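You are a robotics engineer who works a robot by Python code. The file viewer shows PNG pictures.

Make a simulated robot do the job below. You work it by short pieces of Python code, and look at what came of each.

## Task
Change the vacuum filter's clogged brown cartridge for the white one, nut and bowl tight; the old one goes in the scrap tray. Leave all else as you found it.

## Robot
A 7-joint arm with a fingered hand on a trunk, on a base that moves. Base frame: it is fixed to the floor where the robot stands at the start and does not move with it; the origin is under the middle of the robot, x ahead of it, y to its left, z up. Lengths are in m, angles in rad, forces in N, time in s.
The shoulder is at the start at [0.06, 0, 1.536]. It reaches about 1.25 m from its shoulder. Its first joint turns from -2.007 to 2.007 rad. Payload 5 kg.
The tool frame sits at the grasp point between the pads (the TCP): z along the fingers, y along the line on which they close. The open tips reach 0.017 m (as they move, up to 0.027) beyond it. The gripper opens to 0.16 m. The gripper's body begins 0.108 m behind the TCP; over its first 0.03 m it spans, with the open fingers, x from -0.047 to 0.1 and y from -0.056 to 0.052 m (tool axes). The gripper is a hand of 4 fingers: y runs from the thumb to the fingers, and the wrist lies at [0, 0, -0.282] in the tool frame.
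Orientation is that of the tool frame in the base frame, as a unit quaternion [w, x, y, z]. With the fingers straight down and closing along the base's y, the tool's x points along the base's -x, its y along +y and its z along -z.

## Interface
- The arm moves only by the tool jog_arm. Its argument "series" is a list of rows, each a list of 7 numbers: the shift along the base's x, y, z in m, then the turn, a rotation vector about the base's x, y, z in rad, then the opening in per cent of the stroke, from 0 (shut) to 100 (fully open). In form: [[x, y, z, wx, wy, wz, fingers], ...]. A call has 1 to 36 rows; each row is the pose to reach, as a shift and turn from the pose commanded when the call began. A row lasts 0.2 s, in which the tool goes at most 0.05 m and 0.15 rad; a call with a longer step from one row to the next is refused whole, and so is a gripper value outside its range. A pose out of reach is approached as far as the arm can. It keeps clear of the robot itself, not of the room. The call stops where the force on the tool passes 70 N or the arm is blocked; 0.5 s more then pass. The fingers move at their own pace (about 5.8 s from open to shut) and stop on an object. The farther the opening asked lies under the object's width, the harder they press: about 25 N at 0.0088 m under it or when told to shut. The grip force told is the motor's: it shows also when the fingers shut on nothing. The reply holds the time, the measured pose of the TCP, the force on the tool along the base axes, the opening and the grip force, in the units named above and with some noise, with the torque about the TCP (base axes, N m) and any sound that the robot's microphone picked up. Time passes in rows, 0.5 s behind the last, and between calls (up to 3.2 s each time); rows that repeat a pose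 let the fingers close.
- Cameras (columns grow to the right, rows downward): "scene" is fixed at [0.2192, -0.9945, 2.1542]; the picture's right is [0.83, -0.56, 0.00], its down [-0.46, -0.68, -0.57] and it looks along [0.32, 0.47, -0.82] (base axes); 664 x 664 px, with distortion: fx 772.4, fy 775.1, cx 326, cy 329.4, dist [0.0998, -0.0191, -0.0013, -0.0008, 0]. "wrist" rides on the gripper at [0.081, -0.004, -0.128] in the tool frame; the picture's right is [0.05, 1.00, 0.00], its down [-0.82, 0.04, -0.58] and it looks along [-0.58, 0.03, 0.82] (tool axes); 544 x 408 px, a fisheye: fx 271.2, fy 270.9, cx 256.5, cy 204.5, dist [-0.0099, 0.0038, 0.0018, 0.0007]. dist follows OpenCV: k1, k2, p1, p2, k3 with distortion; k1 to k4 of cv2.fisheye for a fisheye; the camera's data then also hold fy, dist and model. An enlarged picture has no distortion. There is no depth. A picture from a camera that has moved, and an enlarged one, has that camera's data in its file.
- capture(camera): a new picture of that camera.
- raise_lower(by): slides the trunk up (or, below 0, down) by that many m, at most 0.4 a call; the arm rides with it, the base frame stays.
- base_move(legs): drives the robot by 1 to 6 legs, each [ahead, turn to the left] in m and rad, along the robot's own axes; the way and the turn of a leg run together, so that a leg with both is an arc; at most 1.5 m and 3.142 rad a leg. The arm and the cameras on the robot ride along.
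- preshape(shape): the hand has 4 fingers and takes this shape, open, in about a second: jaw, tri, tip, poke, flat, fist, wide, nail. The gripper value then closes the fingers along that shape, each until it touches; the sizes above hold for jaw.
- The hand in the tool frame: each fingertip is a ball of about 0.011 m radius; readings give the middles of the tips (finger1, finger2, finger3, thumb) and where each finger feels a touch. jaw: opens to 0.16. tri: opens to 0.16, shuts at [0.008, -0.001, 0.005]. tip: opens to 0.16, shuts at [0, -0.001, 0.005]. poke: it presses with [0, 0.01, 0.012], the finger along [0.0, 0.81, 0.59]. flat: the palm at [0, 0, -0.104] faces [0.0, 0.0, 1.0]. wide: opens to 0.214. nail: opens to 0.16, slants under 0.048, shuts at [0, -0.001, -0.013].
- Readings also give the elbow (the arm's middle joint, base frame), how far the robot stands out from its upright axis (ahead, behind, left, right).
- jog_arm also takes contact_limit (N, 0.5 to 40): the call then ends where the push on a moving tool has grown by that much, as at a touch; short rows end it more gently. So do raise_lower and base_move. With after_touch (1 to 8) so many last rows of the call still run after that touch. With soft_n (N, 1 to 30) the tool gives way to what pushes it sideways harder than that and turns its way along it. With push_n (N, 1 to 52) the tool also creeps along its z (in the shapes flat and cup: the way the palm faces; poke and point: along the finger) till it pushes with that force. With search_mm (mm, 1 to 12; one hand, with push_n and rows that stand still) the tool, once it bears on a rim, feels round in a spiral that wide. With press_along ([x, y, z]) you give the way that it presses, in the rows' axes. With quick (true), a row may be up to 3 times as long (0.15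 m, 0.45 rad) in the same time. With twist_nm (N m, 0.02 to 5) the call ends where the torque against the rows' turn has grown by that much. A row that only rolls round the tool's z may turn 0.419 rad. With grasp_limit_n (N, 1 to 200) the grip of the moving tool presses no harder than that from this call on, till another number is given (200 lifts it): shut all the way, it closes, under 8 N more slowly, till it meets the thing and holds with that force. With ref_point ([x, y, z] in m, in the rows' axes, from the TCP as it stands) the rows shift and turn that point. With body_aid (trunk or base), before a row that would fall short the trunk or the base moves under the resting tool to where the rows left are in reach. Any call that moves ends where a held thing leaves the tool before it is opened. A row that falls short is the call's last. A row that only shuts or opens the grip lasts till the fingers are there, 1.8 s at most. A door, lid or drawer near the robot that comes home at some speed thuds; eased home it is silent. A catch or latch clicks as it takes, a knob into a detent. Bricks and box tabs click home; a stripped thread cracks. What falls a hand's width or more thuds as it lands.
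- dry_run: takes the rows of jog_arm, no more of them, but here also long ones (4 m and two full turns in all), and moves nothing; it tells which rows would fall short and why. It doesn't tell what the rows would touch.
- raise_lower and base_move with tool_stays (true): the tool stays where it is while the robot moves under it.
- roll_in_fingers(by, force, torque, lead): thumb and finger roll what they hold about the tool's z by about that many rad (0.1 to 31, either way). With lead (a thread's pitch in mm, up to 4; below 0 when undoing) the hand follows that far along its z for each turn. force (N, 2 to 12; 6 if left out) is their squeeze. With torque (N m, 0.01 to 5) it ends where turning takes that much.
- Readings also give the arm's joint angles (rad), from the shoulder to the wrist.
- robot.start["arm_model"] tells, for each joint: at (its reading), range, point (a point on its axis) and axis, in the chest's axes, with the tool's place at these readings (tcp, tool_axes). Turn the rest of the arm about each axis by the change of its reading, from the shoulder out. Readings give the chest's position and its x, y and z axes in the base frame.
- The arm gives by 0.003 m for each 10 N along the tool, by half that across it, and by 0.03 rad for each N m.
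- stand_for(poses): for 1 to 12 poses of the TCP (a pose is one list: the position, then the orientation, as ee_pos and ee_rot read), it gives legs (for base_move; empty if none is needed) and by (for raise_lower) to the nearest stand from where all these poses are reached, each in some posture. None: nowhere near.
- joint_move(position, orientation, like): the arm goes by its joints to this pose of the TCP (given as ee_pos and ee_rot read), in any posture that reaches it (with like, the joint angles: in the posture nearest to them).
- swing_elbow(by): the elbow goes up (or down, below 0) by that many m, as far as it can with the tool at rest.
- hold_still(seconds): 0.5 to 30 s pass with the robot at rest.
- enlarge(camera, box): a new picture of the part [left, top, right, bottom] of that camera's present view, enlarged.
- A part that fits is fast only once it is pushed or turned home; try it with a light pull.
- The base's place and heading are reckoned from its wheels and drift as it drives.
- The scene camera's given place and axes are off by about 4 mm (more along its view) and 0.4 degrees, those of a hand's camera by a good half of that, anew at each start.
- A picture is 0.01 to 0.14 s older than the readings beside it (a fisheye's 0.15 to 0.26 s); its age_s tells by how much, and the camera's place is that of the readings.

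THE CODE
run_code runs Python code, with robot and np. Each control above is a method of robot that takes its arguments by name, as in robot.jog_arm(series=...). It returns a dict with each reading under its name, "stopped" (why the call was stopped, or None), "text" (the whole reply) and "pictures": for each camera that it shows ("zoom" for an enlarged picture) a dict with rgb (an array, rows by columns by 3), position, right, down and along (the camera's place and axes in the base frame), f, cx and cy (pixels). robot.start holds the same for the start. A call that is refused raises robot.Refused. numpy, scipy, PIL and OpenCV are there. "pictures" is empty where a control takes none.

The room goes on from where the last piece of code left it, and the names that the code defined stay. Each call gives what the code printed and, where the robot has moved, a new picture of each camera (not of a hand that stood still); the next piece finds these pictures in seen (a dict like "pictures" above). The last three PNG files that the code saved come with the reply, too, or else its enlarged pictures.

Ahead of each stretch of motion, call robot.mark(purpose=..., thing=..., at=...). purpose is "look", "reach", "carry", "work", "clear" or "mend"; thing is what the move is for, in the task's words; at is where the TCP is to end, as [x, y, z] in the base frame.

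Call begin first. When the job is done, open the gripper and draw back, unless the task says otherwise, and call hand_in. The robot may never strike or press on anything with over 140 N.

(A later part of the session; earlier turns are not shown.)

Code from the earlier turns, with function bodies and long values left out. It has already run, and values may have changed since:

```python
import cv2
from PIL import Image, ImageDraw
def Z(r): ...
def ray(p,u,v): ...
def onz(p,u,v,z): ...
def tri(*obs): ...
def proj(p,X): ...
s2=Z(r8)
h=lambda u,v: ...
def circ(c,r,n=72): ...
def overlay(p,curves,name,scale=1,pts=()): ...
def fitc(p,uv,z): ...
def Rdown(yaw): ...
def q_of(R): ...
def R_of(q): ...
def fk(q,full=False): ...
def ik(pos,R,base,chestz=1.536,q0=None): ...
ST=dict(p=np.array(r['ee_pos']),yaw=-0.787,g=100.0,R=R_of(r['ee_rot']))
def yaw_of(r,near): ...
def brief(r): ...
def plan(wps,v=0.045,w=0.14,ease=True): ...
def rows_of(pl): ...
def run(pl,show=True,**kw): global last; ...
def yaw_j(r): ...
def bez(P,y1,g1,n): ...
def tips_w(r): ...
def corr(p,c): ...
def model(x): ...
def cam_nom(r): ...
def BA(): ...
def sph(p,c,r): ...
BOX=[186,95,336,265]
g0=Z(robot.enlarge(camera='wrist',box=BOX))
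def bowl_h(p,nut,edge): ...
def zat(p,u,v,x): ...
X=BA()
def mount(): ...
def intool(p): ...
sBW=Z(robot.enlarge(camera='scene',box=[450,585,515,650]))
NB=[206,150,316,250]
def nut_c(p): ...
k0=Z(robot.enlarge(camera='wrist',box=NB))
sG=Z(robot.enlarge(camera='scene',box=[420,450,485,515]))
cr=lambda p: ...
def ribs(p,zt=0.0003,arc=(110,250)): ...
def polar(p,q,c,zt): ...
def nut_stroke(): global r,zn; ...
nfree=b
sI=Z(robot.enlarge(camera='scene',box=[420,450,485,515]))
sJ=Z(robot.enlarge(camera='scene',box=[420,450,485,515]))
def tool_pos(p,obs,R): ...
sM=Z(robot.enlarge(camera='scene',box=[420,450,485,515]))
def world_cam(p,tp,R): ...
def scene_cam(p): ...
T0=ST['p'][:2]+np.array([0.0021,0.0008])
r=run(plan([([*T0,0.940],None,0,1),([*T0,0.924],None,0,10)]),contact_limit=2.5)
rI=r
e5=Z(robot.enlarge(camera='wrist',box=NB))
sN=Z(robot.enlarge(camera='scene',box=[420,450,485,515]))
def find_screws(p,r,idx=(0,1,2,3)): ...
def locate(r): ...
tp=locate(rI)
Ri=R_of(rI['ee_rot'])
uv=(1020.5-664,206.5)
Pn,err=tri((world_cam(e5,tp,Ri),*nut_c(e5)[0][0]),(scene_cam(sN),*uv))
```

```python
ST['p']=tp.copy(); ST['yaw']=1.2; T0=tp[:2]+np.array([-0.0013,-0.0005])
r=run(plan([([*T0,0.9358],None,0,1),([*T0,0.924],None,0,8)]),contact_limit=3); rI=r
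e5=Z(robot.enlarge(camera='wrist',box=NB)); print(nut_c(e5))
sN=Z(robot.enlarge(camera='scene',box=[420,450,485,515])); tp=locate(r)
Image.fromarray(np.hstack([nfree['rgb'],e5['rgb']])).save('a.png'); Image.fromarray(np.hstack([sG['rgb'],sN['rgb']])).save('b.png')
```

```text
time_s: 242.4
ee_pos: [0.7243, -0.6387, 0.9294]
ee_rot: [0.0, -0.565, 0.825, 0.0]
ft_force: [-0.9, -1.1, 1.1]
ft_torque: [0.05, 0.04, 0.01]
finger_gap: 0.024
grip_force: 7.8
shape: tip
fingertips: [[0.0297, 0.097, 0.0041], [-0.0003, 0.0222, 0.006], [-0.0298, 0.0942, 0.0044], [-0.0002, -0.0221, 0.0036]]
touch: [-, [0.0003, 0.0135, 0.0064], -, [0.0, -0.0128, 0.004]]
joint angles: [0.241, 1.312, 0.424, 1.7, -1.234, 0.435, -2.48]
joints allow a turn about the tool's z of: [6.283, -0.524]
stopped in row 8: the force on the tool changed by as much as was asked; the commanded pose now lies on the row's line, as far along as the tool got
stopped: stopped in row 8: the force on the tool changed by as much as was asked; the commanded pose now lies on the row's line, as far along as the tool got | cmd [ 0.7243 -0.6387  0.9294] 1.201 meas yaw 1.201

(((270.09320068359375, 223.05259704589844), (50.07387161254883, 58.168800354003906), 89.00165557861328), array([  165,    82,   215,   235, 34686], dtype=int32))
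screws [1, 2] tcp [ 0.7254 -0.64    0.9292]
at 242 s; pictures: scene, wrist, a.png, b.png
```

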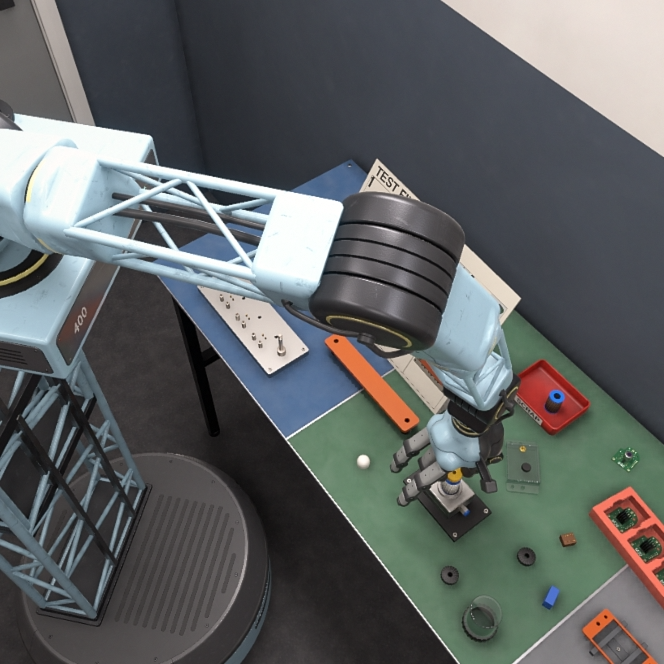

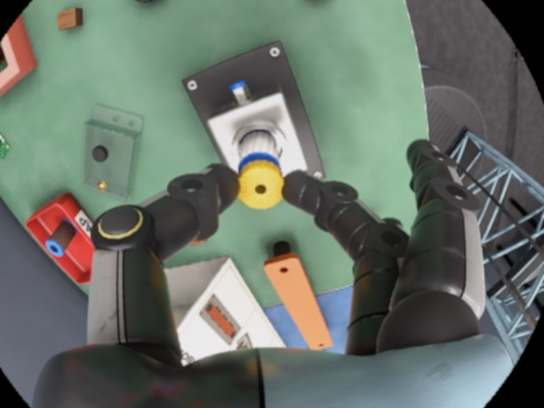

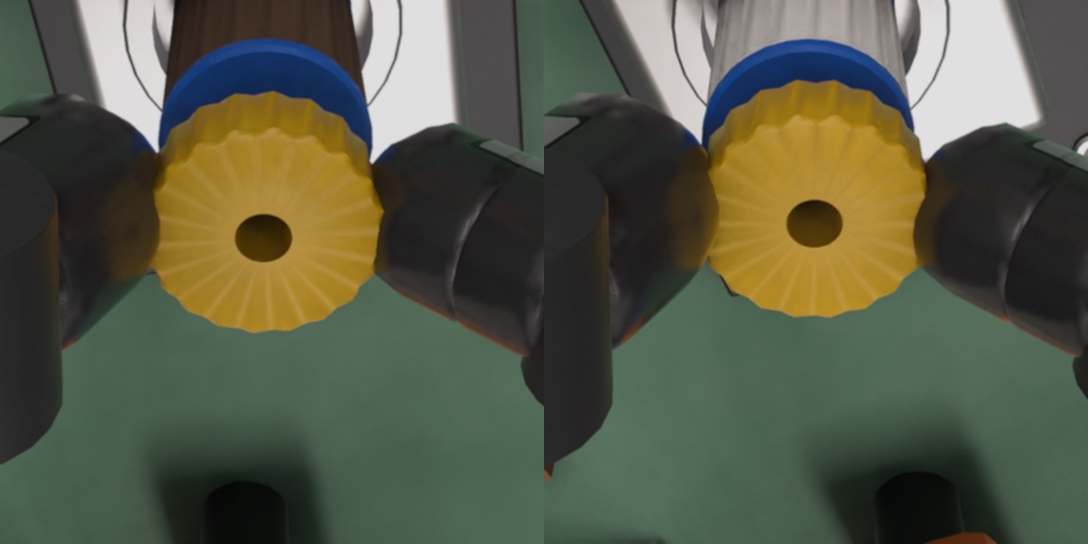

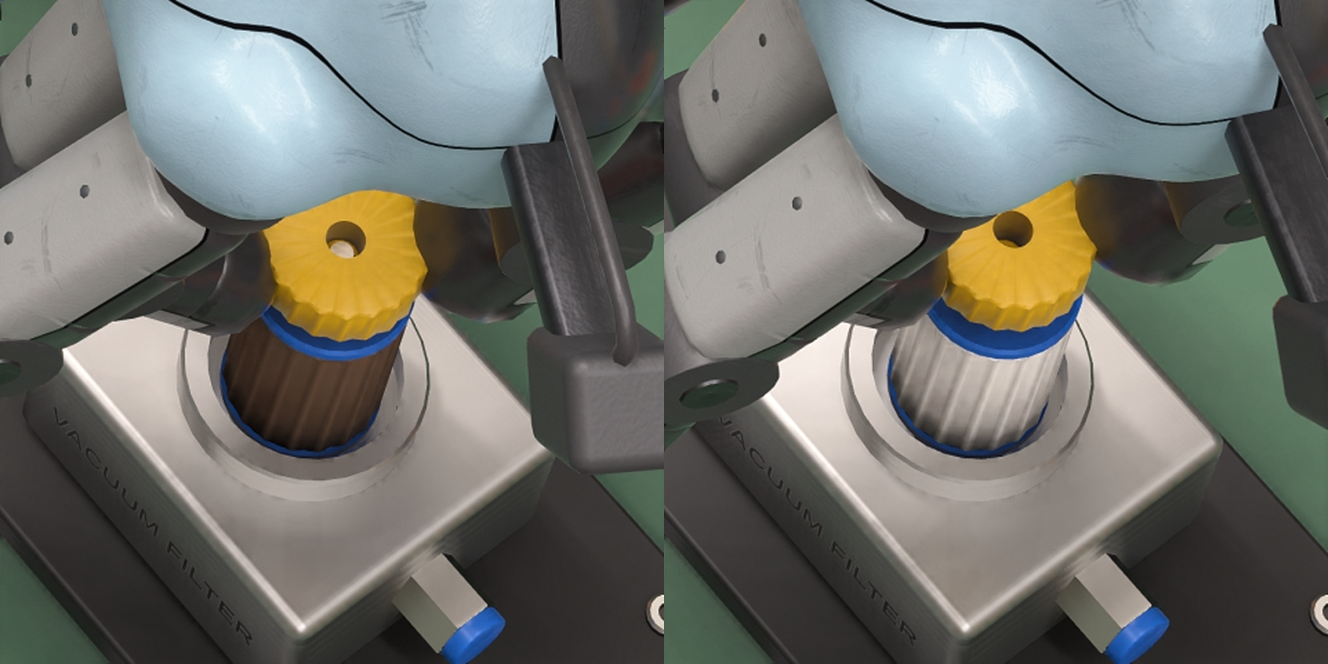

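```python
ST['p']=np.array([0.7252,-0.6396,0.9292]); ST['yaw']=1.2; F=np.array([0.7243,-0.6391])
robot.mark(purpose='work',thing='nut',at=[*map(float,F),0.923])
r=run(plan([([0.7250,-0.6398,0.9285],0.95,0,2),([*F,0.9281],-1.0,0,6),([*F,0.9274],-5.6,0,12),(None,None,0,1)]),twist_nm=0.25)
e6=Z(robot.enlarge(camera='wrist',box=NB)); print(nut_c(e6))
sO=Z(robot.enlarge(camera='scene',box=[420,450,485,515])); tp=locate(r)
Image.fromarray(np.hstack([e5['rgb'],e6['rgb']])).save('a.png'); Image.fromarray(np.hstack([cr(sG),cr(sN),cr(sO)])).save('b.png')
```

```text
time_s: 246.8
ee_pos: [0.7237, -0.6395, 0.928]
ee_rot: [0.001, -0.33, 0.944, -0.002]
ft_force: [0.9, -3.4, 2.2]
ft_torque: [0.04, 0.05, -0.03]
finger_gap: 0.024
grip_force: 7.9
shape: tip
fingertips: [[0.0297, 0.094, 0.0053], [-0.0003, 0.0222, 0.006], [-0.0298, 0.0942, 0.0044], [-0.0002, -0.0221, 0.0036]]
touch: [-, [-0.0001, 0.0137, 0.0056], -, [0.0011, -0.0125, 0.0036]]
joint angles: [-0.496, 1.339, -0.489, 1.703, 1.339, 0.487, 2.32]
joints allow a turn about the tool's z of: [0.698, -6.283]
stopped: None | cmd [ 0.7243 -0.6391  0.9274] -5.6 meas yaw -5.611

(((265.2610778808594, 221.11599731445312), (50.320472717285156, 58.70921325683594), 89.97779846191406), array([  163,    79,   214,   236, 36086], dtype=int32))
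screws [1, 2, 3] tcp [ 0.7254 -0.64    0.9282]
at 247 s; pictures: scene, wrist, a.png, b.png
```

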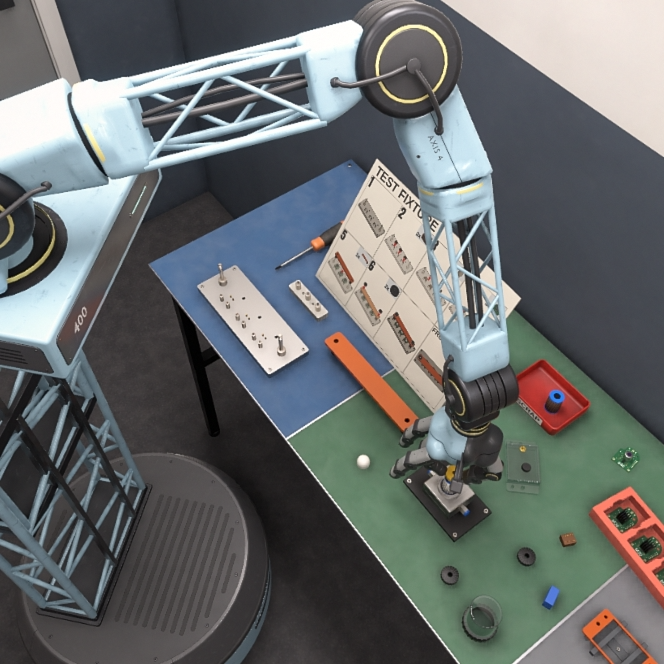

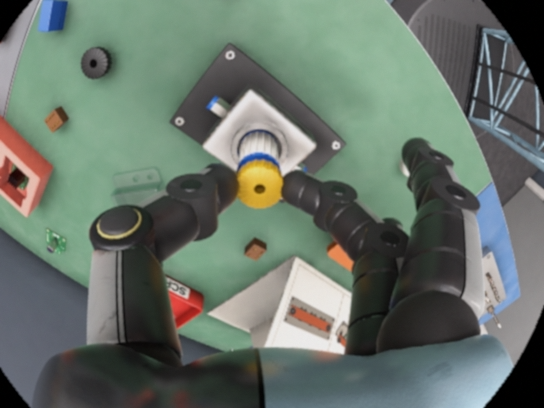

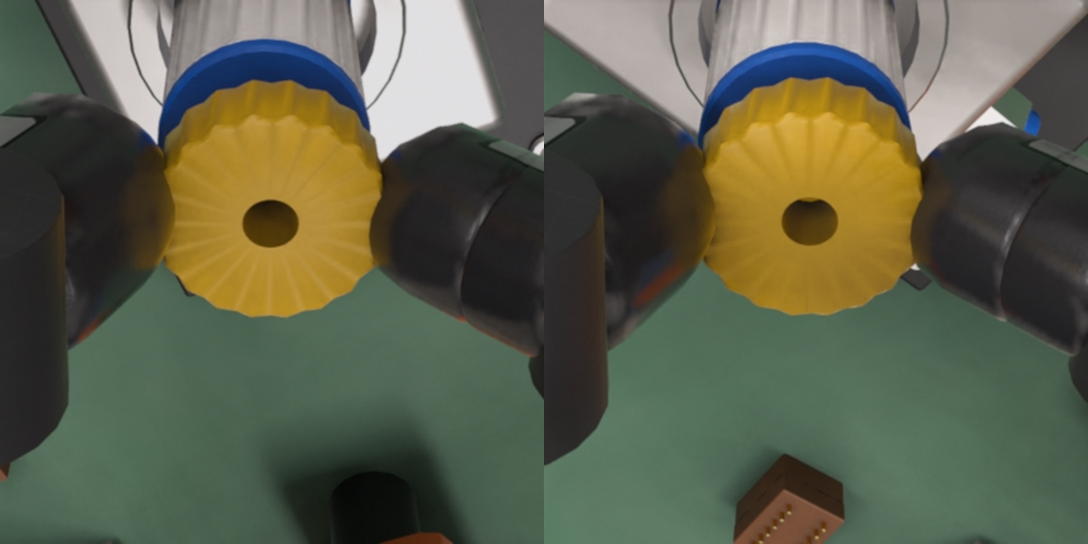

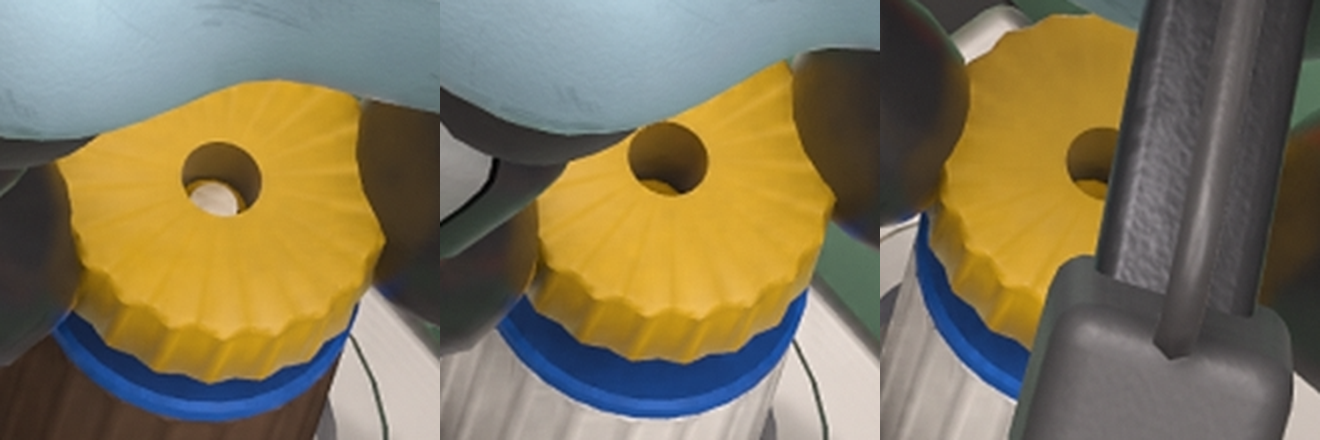

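```python
zn=0.9252; F=np.array([0.7241,-0.6392])
for i in range(4):
    r=run(plan([(None,None,24,1)]),show=False); assert r['finger_gap']>0.033
    r=run(plan([([*F,zn],1.2,23,17),(None,None,0,1)]),grasp_limit_n=20,show=False)
    a=Z(robot.enlarge(camera='wrist',box=NB)); print('grip',r['grip_force'],r['finger_gap'],r['ee_pos'],r['ft_force'],np.round(nut_c(a)[0][0],1))
    assert r['grip_force']>12 and r['finger_gap']>0.02
    zn-=0.0011
    r=run(plan([([*F,zn],-5.6,0,20)]),twist_nm=0.16,show=False)
    b=Z(robot.enlarge(camera='wrist',box=NB)); print('end',r['ee_pos'],r['ft_force'],r['ft_torque'],r['stopped'],np.round(nut_c(b)[0][0],1))
    if r['stopped'] or abs(r['ft_torque'][2])>0.13: break
brief(r)
sP=Z(robot.enlarge(camera='scene',box=[420,450,485,515]))
Image.fromarray(np.hstack([k0['rgb'],b['rgb']])).save('a.png'); Image.fromarray(np.hstack([cr(sG),cr(sP)])).save('b.png')
```

```text
grip 20.0 0.0243 [0.7229, -0.6383, 0.9251] [1.2, 0.9, 0.9] [262.8 231.9]
end [0.7232, -0.6385, 0.9236] [0.4, 0.1, -0.5] [0.04, 0.02, 0.03] None [263.  231.9]
grip 20.0 0.0232 [0.7228, -0.6382, 0.924] [0.0, 1.1, -0.1] [261.1 232.1]
end [0.7243, -0.6391, 0.9229] [1.9, -1.5, 1.0] [0.04, 0.03, 0.01] None [261.9 233.3]
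grip 19.6 0.0241 [0.7225, -0.6393, 0.9221] [-0.7, 1.0, -0.3] [258.  236.5]
end [0.7297, -0.6334, 0.9225] [4.4, 6.1, 0.2] [0.05, -0.01, 0.05] stopped in row 20: the torque grew by the amount asked; the commanded pose is now the measured one [267.6 176.7]
time_s: 282.4
ee_pos: [0.7297, -0.6334, 0.9225]
ee_rot: [0.002, -0.332, 0.943, 0.002]
ft_force: [4.4, 6.1, 0.2]
ft_torque: [0.05, -0.01, 0.05]
finger_gap: 0.0233
grip_force: 20.2
shape: tip
fingertips: [[0.0296, 0.0951, 0.0057], [-0.0002, 0.0199, 0.0053], [-0.0294, 0.0945, 0.0059], [-0.0003, -0.0221, 0.0034]]
touch: [-, [0.004, 0.0127, 0.0051], -, [0.0047, -0.0128, 0.0027]]
joint angles: [-0.527, 1.367, -0.52, 1.686, 1.368, 0.525, 2.323]
joints allow a turn about the tool's z of: [0.698, -6.283]
stopped in row 20: the torque grew by the amount asked; the commanded pose is now the measured one
stopped: stopped in row 20: the torque grew by the amount asked; the commanded pose is now the measured one | cmd [ 0.7297 -0.6334  0.9225] -5.606 meas yaw -5.606
at 282 s; pictures: scene, wrist, a.png, b.png
```

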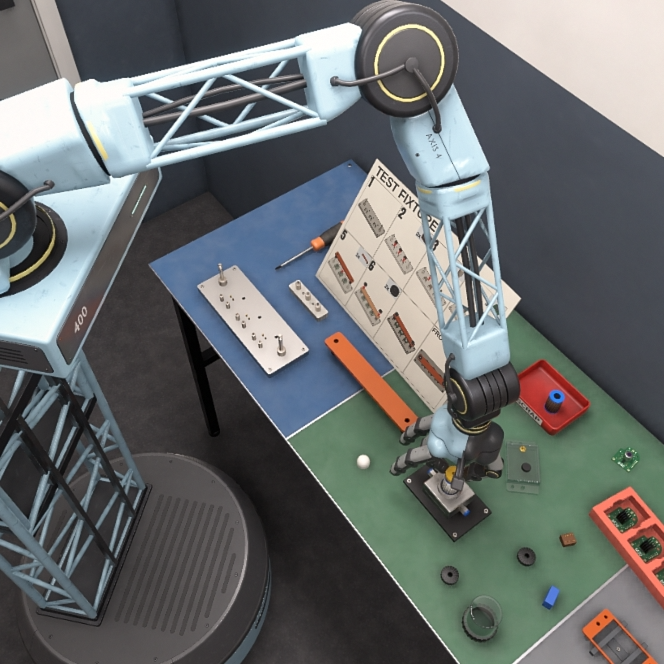

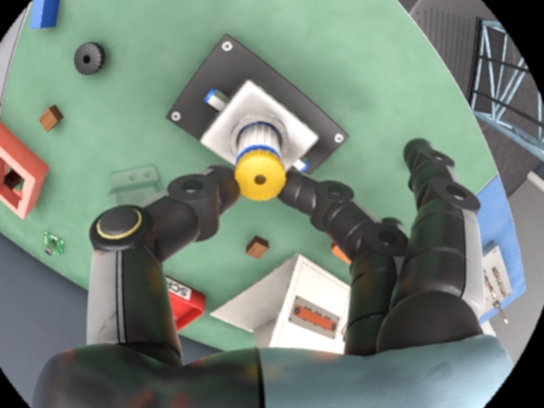

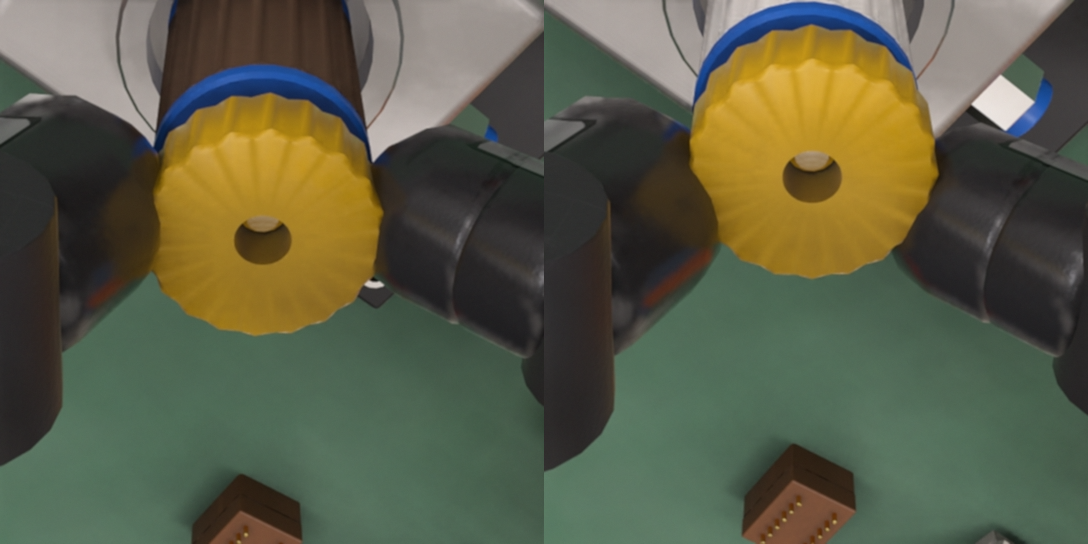

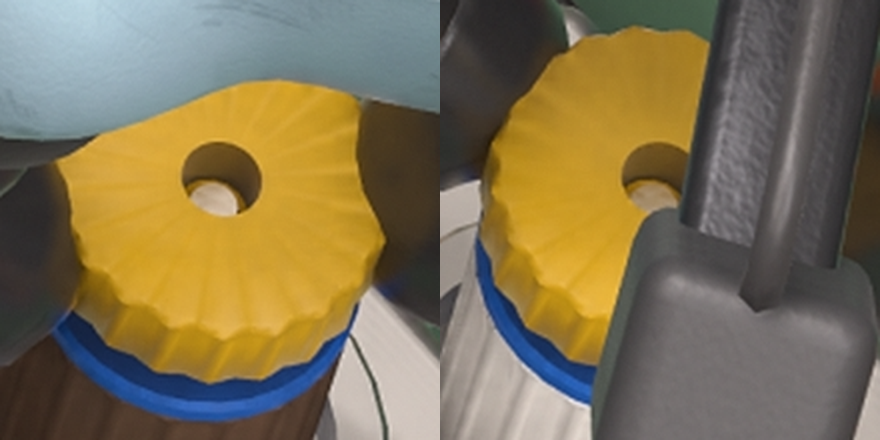

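```python
r=run(plan([(None,None,24,1)]),show=False); tp=locate(r); ST['p']=tp.copy()
F=np.array([0.7243,-0.6391])
r=run(plan([([*F,0.9226],-5.33,24,2),(None,-4.6,23,2)]),show=False); tp=locate(r)
a=Z(robot.enlarge(camera='wrist',box=NB)); n=onz(intool(a),*nut_c(a)[0][0],tp[2]-0.9223); print(n)
sQ=Z(robot.enlarge(camera='scene',box=[420,450,485,515]))
off=Rdown(-4.6).apply([n[0],n[1],0]); ST['p']=ST['p']-0.7*off
r=run(plan([([*F,0.9226],None,22,1),(None,None,0,1),(None,None,0,1)]),grasp_limit_n=25)
a=Z(robot.enlarge(camera='wrist',box=NB)); print(nut_c(a)[0][0])
r=run(plan([(None,-5.0,0,8)]),twist_nm=0.3)
b=Z(robot.enlarge(camera='wrist',box=NB)); sR=Z(robot.enlarge(camera='scene',box=[420,450,485,515]))
c=onz(s2,346,240,0.9265)
rows=[polar(p,p,c,0.9265) for p in (s2,sP,sQ,sR)]
for p in (a,b):
    q=intool(p); rows.append(polar(p,q,onz(q,*nut_c(p)[0][0],0.0),0.0))
Image.fromarray(np.vstack(rows)).save('a.png'); Image.fromarray(np.hstack([a['rgb'],b['rgb']])).save('b.png')
```

```text
screws [0, 1, 2, 3] tcp [ 0.7323 -0.6336  0.9213]
screws [1, 2, 3] tcp [ 0.7208 -0.6414  0.9235]
[-0.0021 -0.0037  0.0012]
time_s: 288.5
ee_pos: [0.7214, -0.6389, 0.9239]
ee_rot: [0.0, 0.748, -0.664, -0.003]
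ft_force: [2.1, 0.0, -0.6]
mean force: [1.3, -0.59, 0.3]
ft_torque: [-0.02, 0.01, 0.02]
finger_gap: 0.0221
grip_force: 25.5
shape: tip
fingertips: [[0.0288, 0.103, 0.0005], [0.0006, 0.0187, 0.0067], [-0.0301, 0.1036, 0.0011], [-0.0004, -0.025, 0.004]]
touch: [-, [0.0, 0.013, 0.0059], -, [0.0002, -0.0153, 0.0048]]
joint angles: [-0.421, 1.314, -0.396, 1.695, 1.199, 0.414, 1.381]
joints allow a turn about the tool's z of: [1.745, -6.283]
stopped: None | cmd [ 0.7243 -0.6391  0.9226] -4.6 meas yaw -4.594

(248.55323791503906, 228.61541748046875)
time_s: 289.8
ee_pos: [0.7214, -0.6389, 0.9239]
ee_rot: [0.0, 0.71, -0.704, -0.001]
ft_force: [0.0, 2.6, 0.6]
ft_torque: [0.02, 0.03, 0.37]
finger_gap: 0.022
grip_force: 25.2
shape: tip
fingertips: [[0.0298, 0.0951, 0.004], [0.0006, 0.0187, 0.0067], [-0.0299, 0.0939, 0.0038], [-0.0004, -0.025, 0.004]]
touch: [-, [-0.0012, 0.0115, 0.0063], -, [0.0008, -0.0158, 0.0042]]
joint angles: [-0.431, 1.319, -0.407, 1.696, 1.234, 0.419, 1.466]
joints allow a turn about the tool's z of: [1.571, -6.283]
stopped in row 4: the torque grew by the amount asked; the commanded pose is now the measured one
stopped: stopped in row 4: the torque grew by the amount asked; the commanded pose is now the measured one | cmd [ 0.7214 -0.6389  0.9239] -4.704 meas yaw -4.704
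at 290 s; pictures: scene, wrist, a.png, b.png
```

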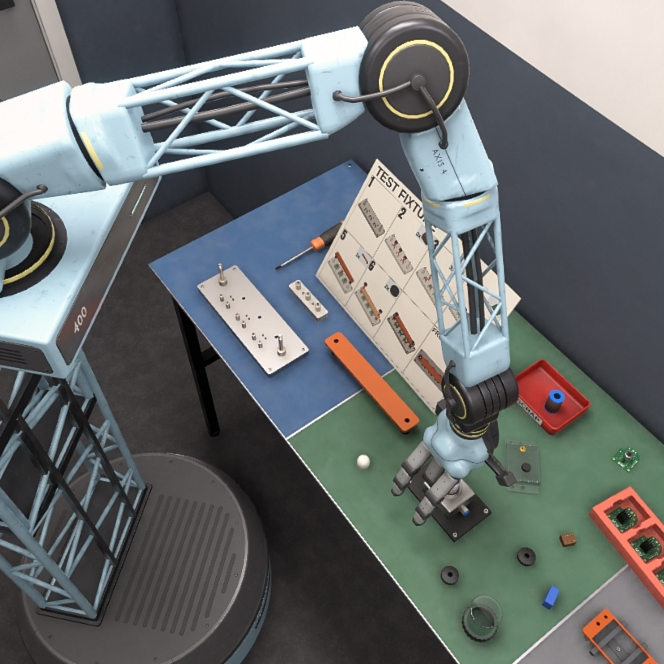

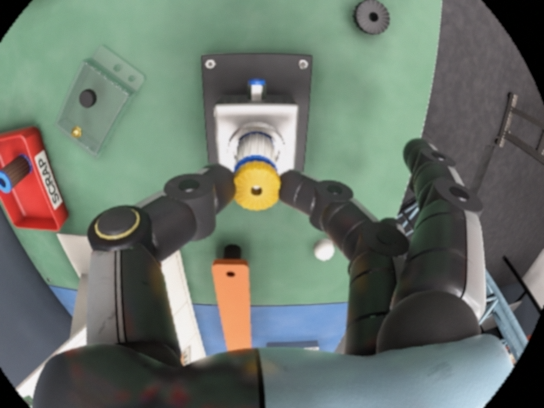

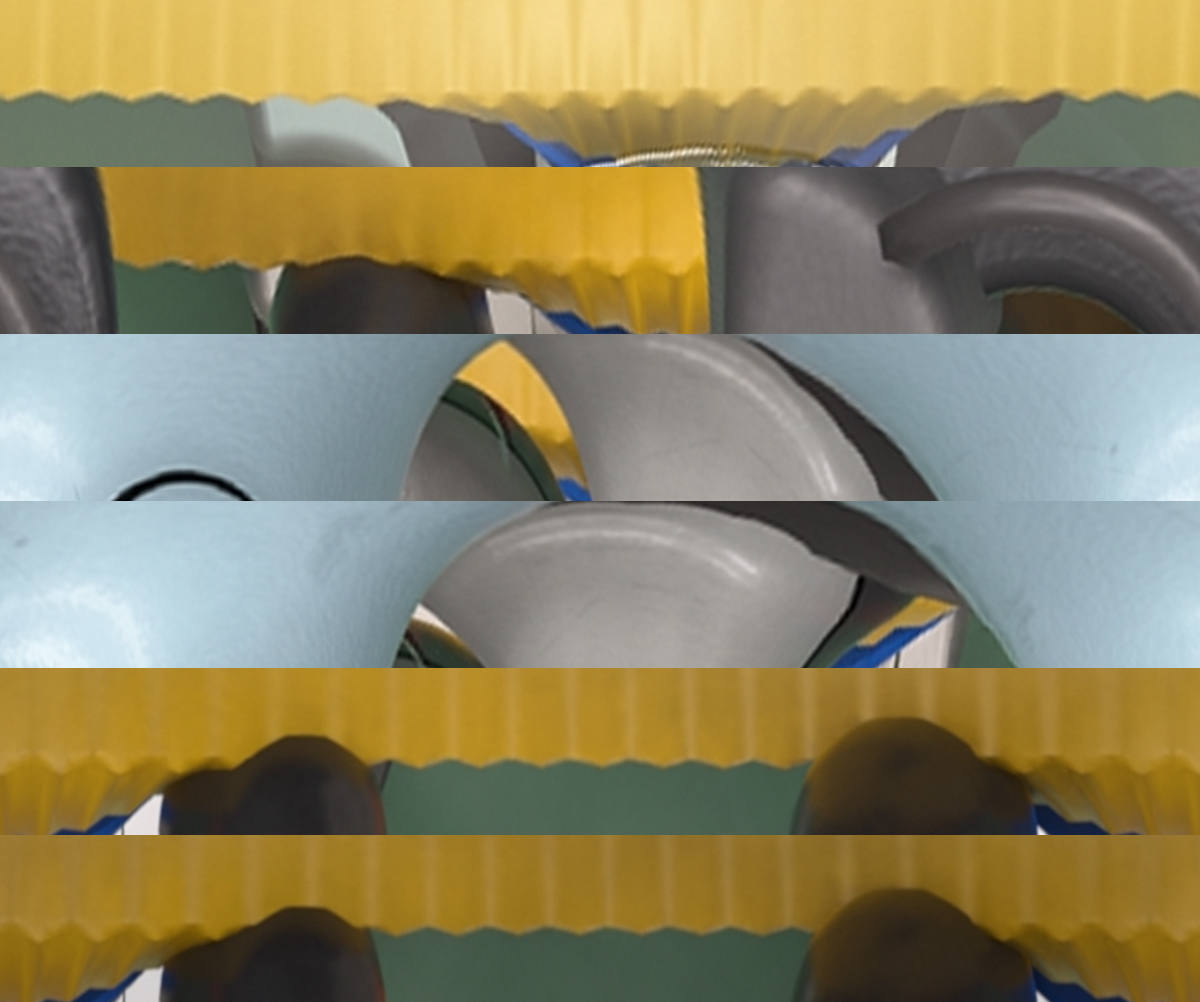

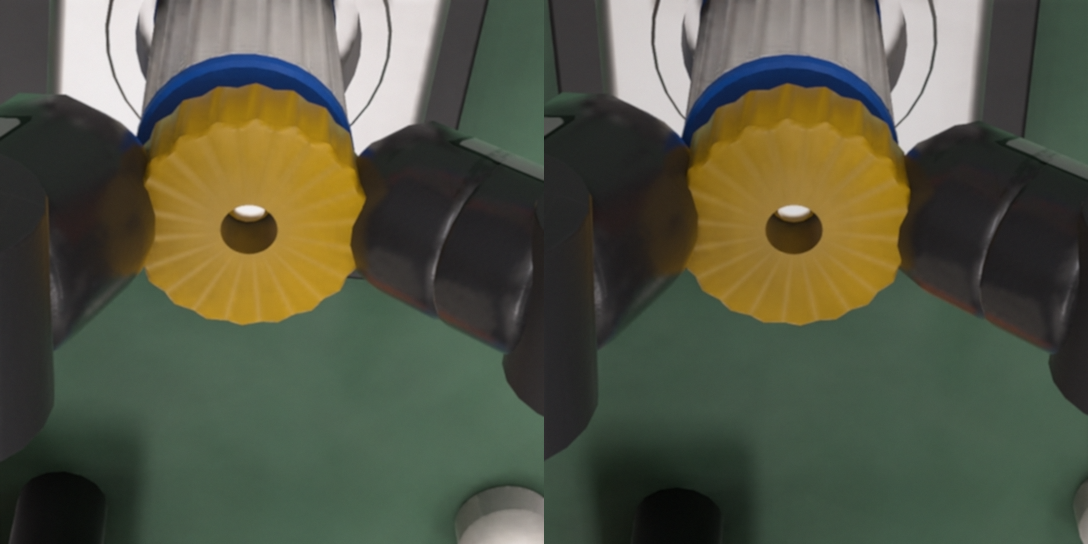

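```python
cb=fitc(scene_cam(sBW),[(201,265),(350,107),(536,290),(385,449),(270,132),(480,162)],0.8925); print(cb)
BW=cb[0]; ST['p']=np.array([0.7228,-0.6391,0.9235])
robot.mark(purpose='clear',thing='nut',at=[*map(float,F),0.97])
r=run(plan([(None,None,26,1),([*F,0.94],-4.6,30,1),([*F,0.97],-4.46,34,1)]),show=False); print(r['ee_pos'],r['finger_gap'])
robot.mark(purpose='reach',thing='filter bowl',at=[*map(float,BW),0.864])
r=robot.preshape(shape='jaw'); ST['g']=100.
pl=bez([[0.67,-0.76,0.99],[*BW,0.97],[*BW,0.925]],-1.7,46,19); pl=[(p,y,46) for p,y,g in pl]
r=run(pl); rJ=r
zJ=Z(robot.enlarge(camera='wrist',box=[176,70,346,240])); sS=Z(robot.enlarge(camera='scene',box=[420,450,485,515]))
```

```text
(array([ 0.6304, -0.8385]), np.float64(0.0257010875180487), array([ 0.0001,  0.0001, -0.0001, -0.    , -0.0003,  0.0002]))
[0.7238, -0.6394, 0.97] 0.0537
time_s: 297.6
ee_pos: [0.6281, -0.8379, 0.9242]
ee_rot: [0.001, 0.754, 0.656, -0.001]
ft_force: [0.4, -0.2, 0.1]
ft_torque: [-0.03, 0.0, 0.02]
finger_gap: 0.0731
grip_force: 0.0
shape: jaw
fingertips: [[0.0303, 0.0476, 0.0056], [-0.0002, 0.0468, 0.0058], [-0.0299, 0.0471, 0.0057], [0.0007, -0.0494, 0.0037]]
joint angles: [0.202, 1.319, -0.003, 1.442, 0.007, 0.379, -0.86]
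joints allow a turn about the tool's z of: [4.712, -2.967]
stopped: None | cmd [ 0.6304 -0.8385  0.925 ] -1.7 meas yaw -1.71
at 298 s; pictures: scene, wrist, 239_zoom.png, 240_zoom.png
```

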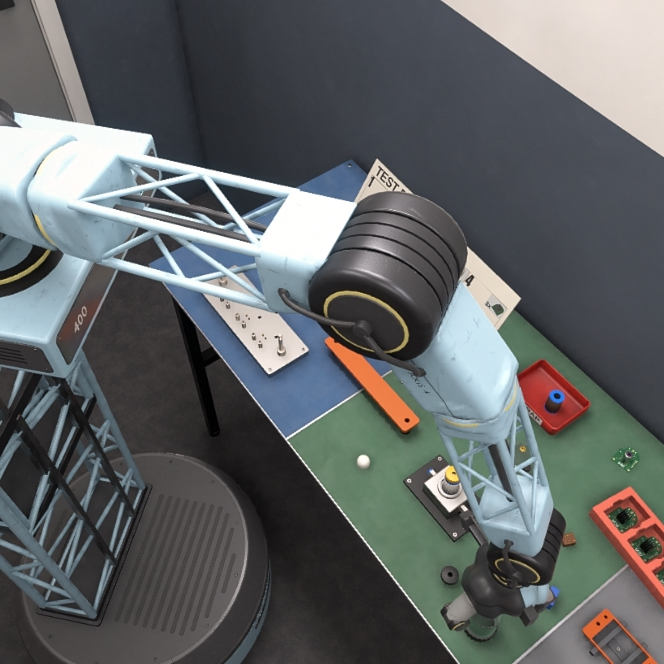

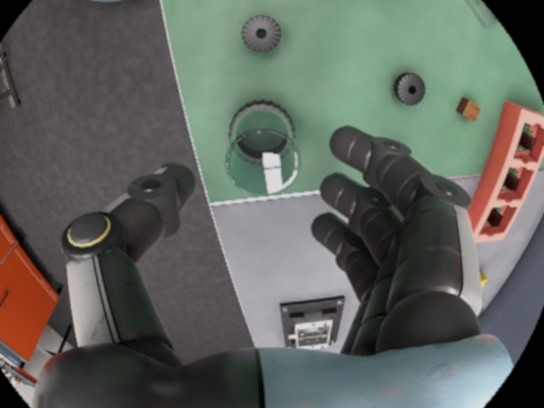

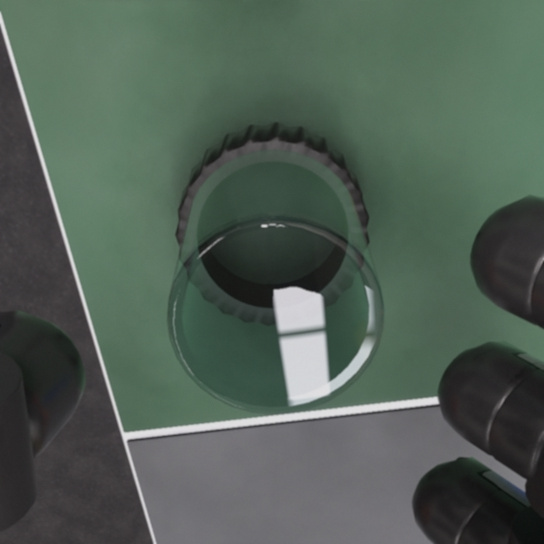

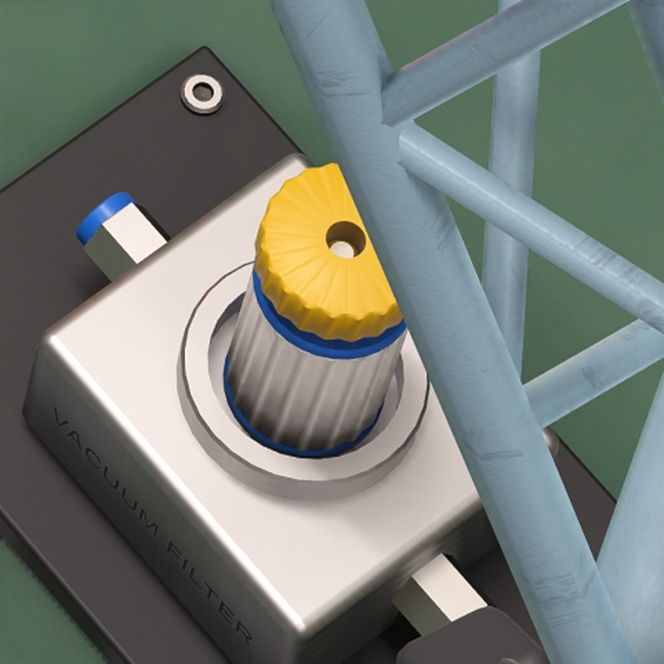

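```python
q=intool(zJ); ST['yaw']=-1.71
for z in (0.029,0.031,0.033): print(z,fitc(q,[(167,315),(275,218),(383,310),(277,414)],z)[:2])
c=fitc(q,[(167,315),(275,218),(383,310),(277,414)],0.031)[0]
off=Rdown(-1.71).apply([c[0],c[1],0]); print(off); BW=BW+off[:2]
r=run(plan([([*BW,0.905],None,45,1),([*BW,0.88],None,43,1),([*BW,0.8645],None,40,1)]))
f0=Z(robot.enlarge(camera='wrist',box=BOX))
Image.fromarray(np.hstack([g0['rgb'],f0['rgb']])).save('a.png')
```

```text
0.029 (array([0.0021, 0.003 ]), np.float64(0.024667371235858902))
0.031 (array([0.0011, 0.0031]), np.float64(0.02498032268754274))
0.033 (array([0.    , 0.0032]), np.float64(0.025293274139226607))
[0.0032 0.0006 0.    ]
time_s: 298.6
ee_pos: [0.633, -0.8388, 0.8657]
ee_rot: [0.001, 0.755, 0.656, 0.0]
ft_force: [0.2, 0.5, -0.3]
ft_torque: [0.03, 0.01, 0.02]
finger_gap: 0.0615
grip_force: 0.1
shape: jaw
fingertips: [[0.0297, 0.0431, 0.0073], [0.0004, 0.0422, 0.006], [-0.0298, 0.0415, 0.0071], [-0.001, -0.0415, 0.0039]]
joint angles: [0.201, 1.436, -0.002, 1.337, 0.003, 0.368, -0.85]
joints allow a turn about the tool's z of: [4.538, -2.967]
stopped: None | cmd [ 0.6336 -0.8379  0.8645] -1.71 meas yaw -1.711
at 299 s; pictures: scene, wrist, a.png
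```

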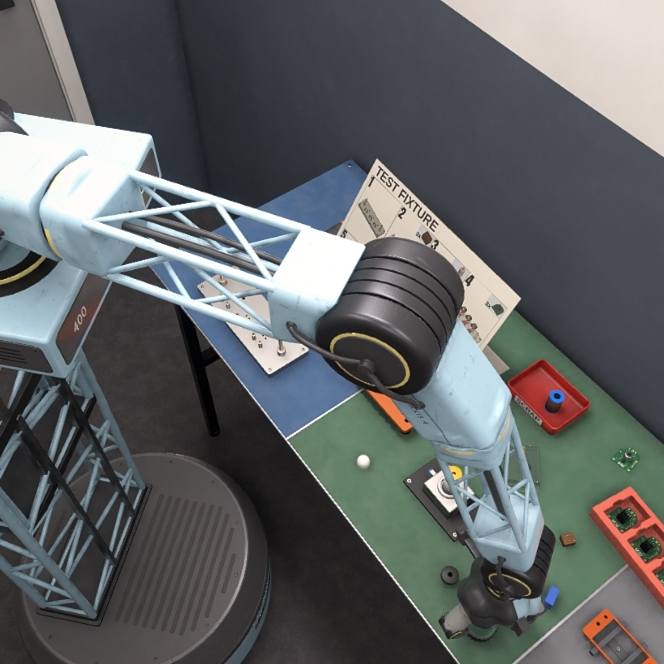

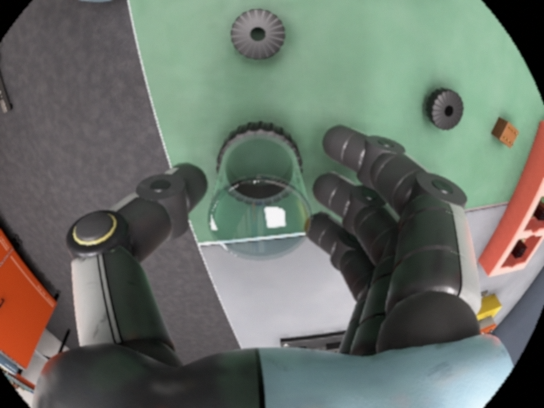

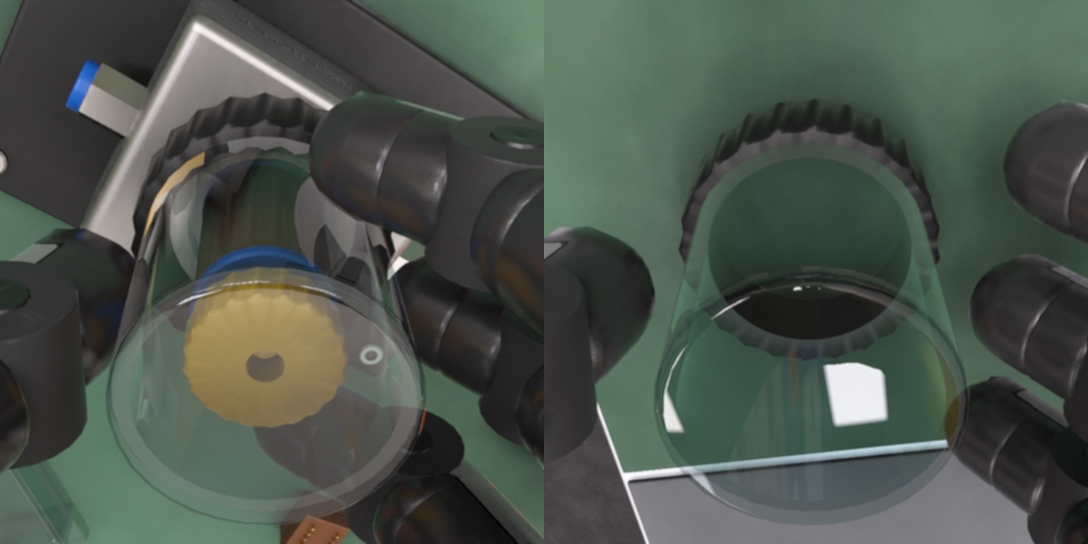

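```python
BW=BW+Rdown(-1.71).apply([-0.0007,0,0])[:2]
r=run(plan([([*BW,0.8638],None,36,1),(None,None,0,1),(None,None,0,1)]),grasp_limit_n=20)
f1=Z(robot.enlarge(camera='wrist',box=BOX))
Image.fromarray(np.hstack([g0['rgb'],f1['rgb']])).save('a.png')
```

```text
time_s: 302.1
ee_pos: [0.6331, -0.8389, 0.8652]
ee_rot: [0.001, 0.755, 0.656, 0.0]
ft_force: [1.5, -0.1, -0.2]
mean force: [0.33, 0.2, 0.17]
ft_torque: [0.03, -0.04, 0.0]
finger_gap: 0.0361
grip_force: 13.5
shape: jaw
fingertips: [[0.0296, 0.0154, 0.0053], [0.001, 0.0343, 0.0054], [-0.0297, 0.0133, 0.006], [-0.0002, -0.0361, 0.0036]]
touch: [[0.023, 0.0123, 0.005], [0.0008, 0.0251, 0.0055], [-0.0216, 0.0108, 0.0058], [0.0, -0.0267, 0.0031]]
joint angles: [0.201, 1.436, -0.002, 1.337, 0.003, 0.367, -0.85]
joints allow a turn about the tool's z of: [4.538, -2.967]
stopped: None | cmd [ 0.6336 -0.8386  0.8638] -1.71 meas yaw -1.711
at 302 s; pictures: scene, wrist, a.png
```

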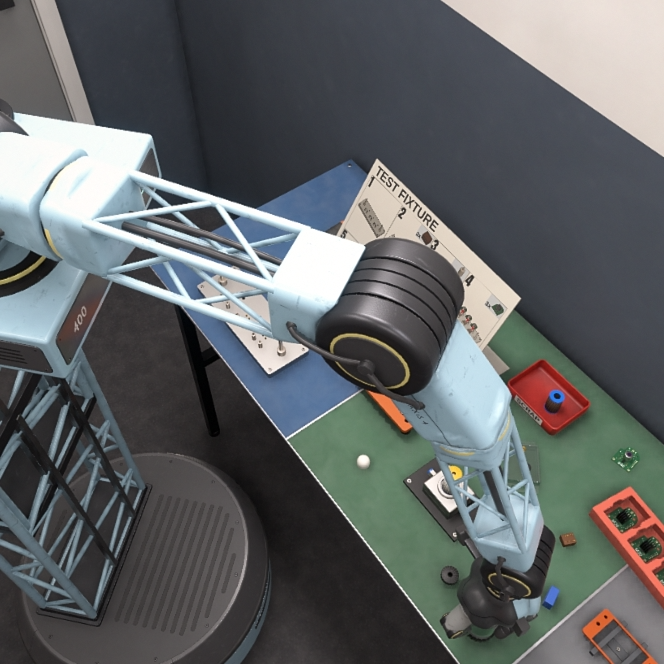

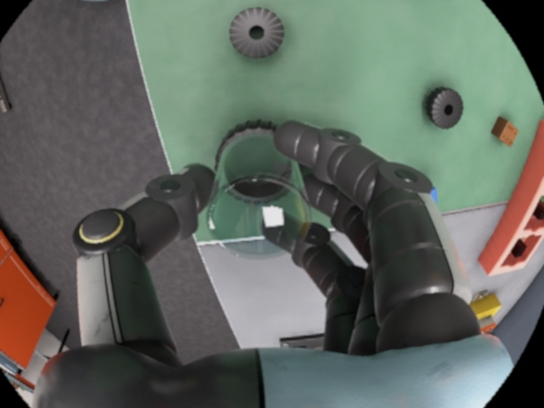

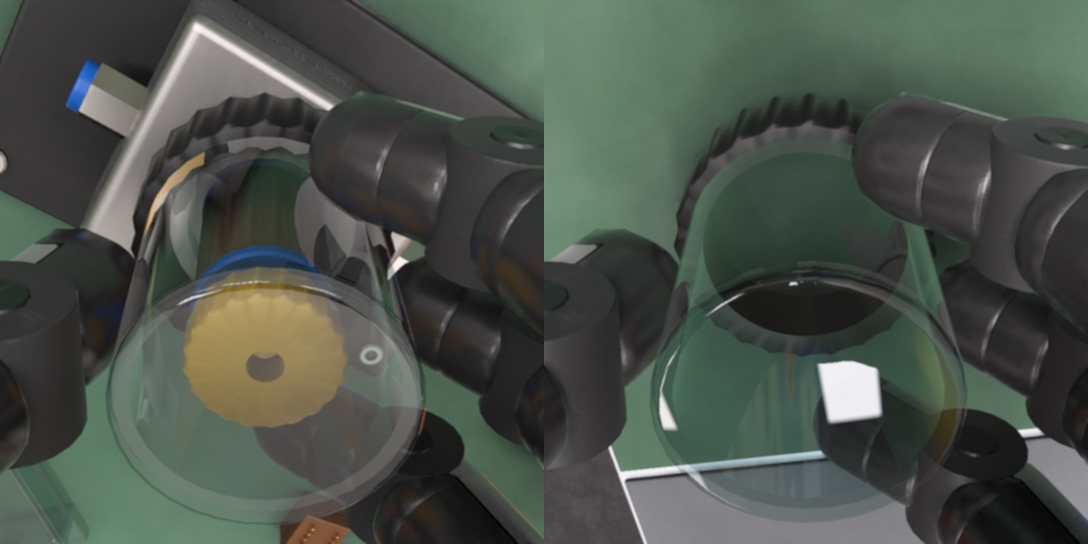

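```python
robot.mark(purpose='carry',thing='filter bowl',at=[*map(float,F),0.913])
ST['p']=np.array([0.6331,-0.8387,0.8646])
pl=bez([[*BW,0.99],[0.66,-0.78,1.005],[*F,1.02],[*F,0.98]],0.75,0,17)
pl+=[(np.array([*F,z]),y,0) for z,y in ((0.966,0.87),(0.95,1.0),(0.934,1.12),(0.922,1.2))]
print(np.array([p for p,_,_ in pl])[8:])
r=run(pl); rK=r; tp=locate(r)
f2=Z(robot.enlarge(camera='wrist',box=BOX)); sT=Z(robot.enlarge(camera='scene',box=[420,450,485,515]))
Image.fromarray(np.hstack([f1['rgb'],f2['rgb']])).save('a.png'); Image.fromarray(np.hstack([s2['rgb'],sT['rgb']])).save('b.png')
```

```text
[[ 0.6686 -0.7613  0.9924]
 [ 0.6777 -0.7413  0.998 ]
 [ 0.6868 -0.7213  1.0013]
 [ 0.6956 -0.7021  1.0028]
 [ 0.7038 -0.684   1.0026]
 [ 0.7113 -0.6676  1.0006]
 [ 0.7178 -0.6534  0.9965]
 [ 0.7226 -0.6429  0.9896]
 [ 0.7243 -0.6391  0.98  ]
 [ 0.7243 -0.6391  0.966 ]
 [ 0.7243 -0.6391  0.95  ]
 [ 0.7243 -0.6391  0.934 ]
 [ 0.7243 -0.6391  0.922 ]]
time_s: 306.8
ee_pos: [0.7226, -0.6377, 0.9215]
ee_rot: [0.001, -0.564, 0.826, 0.002]
ft_force: [-0.7, 0.4, 0.2]
ft_torque: [0.04, -0.02, 0.0]
finger_gap: 0.0346
grip_force: 13.9
shape: jaw
fingertips: [[0.0314, 0.0153, 0.006], [0.0002, 0.0329, 0.0068], [-0.0306, 0.0122, 0.0057], [-0.0002, -0.0361, 0.0036]]
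touch: [[0.0235, 0.0111, 0.0055], [0.0009, 0.025, 0.0069], [-0.0215, 0.0102, 0.0061], [-0.0002, -0.0265, 0.0038]]
joint angles: [0.18, 1.306, 0.344, 1.688, -1.115, 0.365, -2.555]
joints allow a turn about the tool's z of: [6.283, -0.524]
stopped: None | cmd [ 0.7243 -0.6391  0.922 ] 1.2 meas yaw 1.198

screws [1, 2] tcp [ 0.7245 -0.6398  0.9208]
at 307 s; pictures: scene, wrist, a.png, b.png
```

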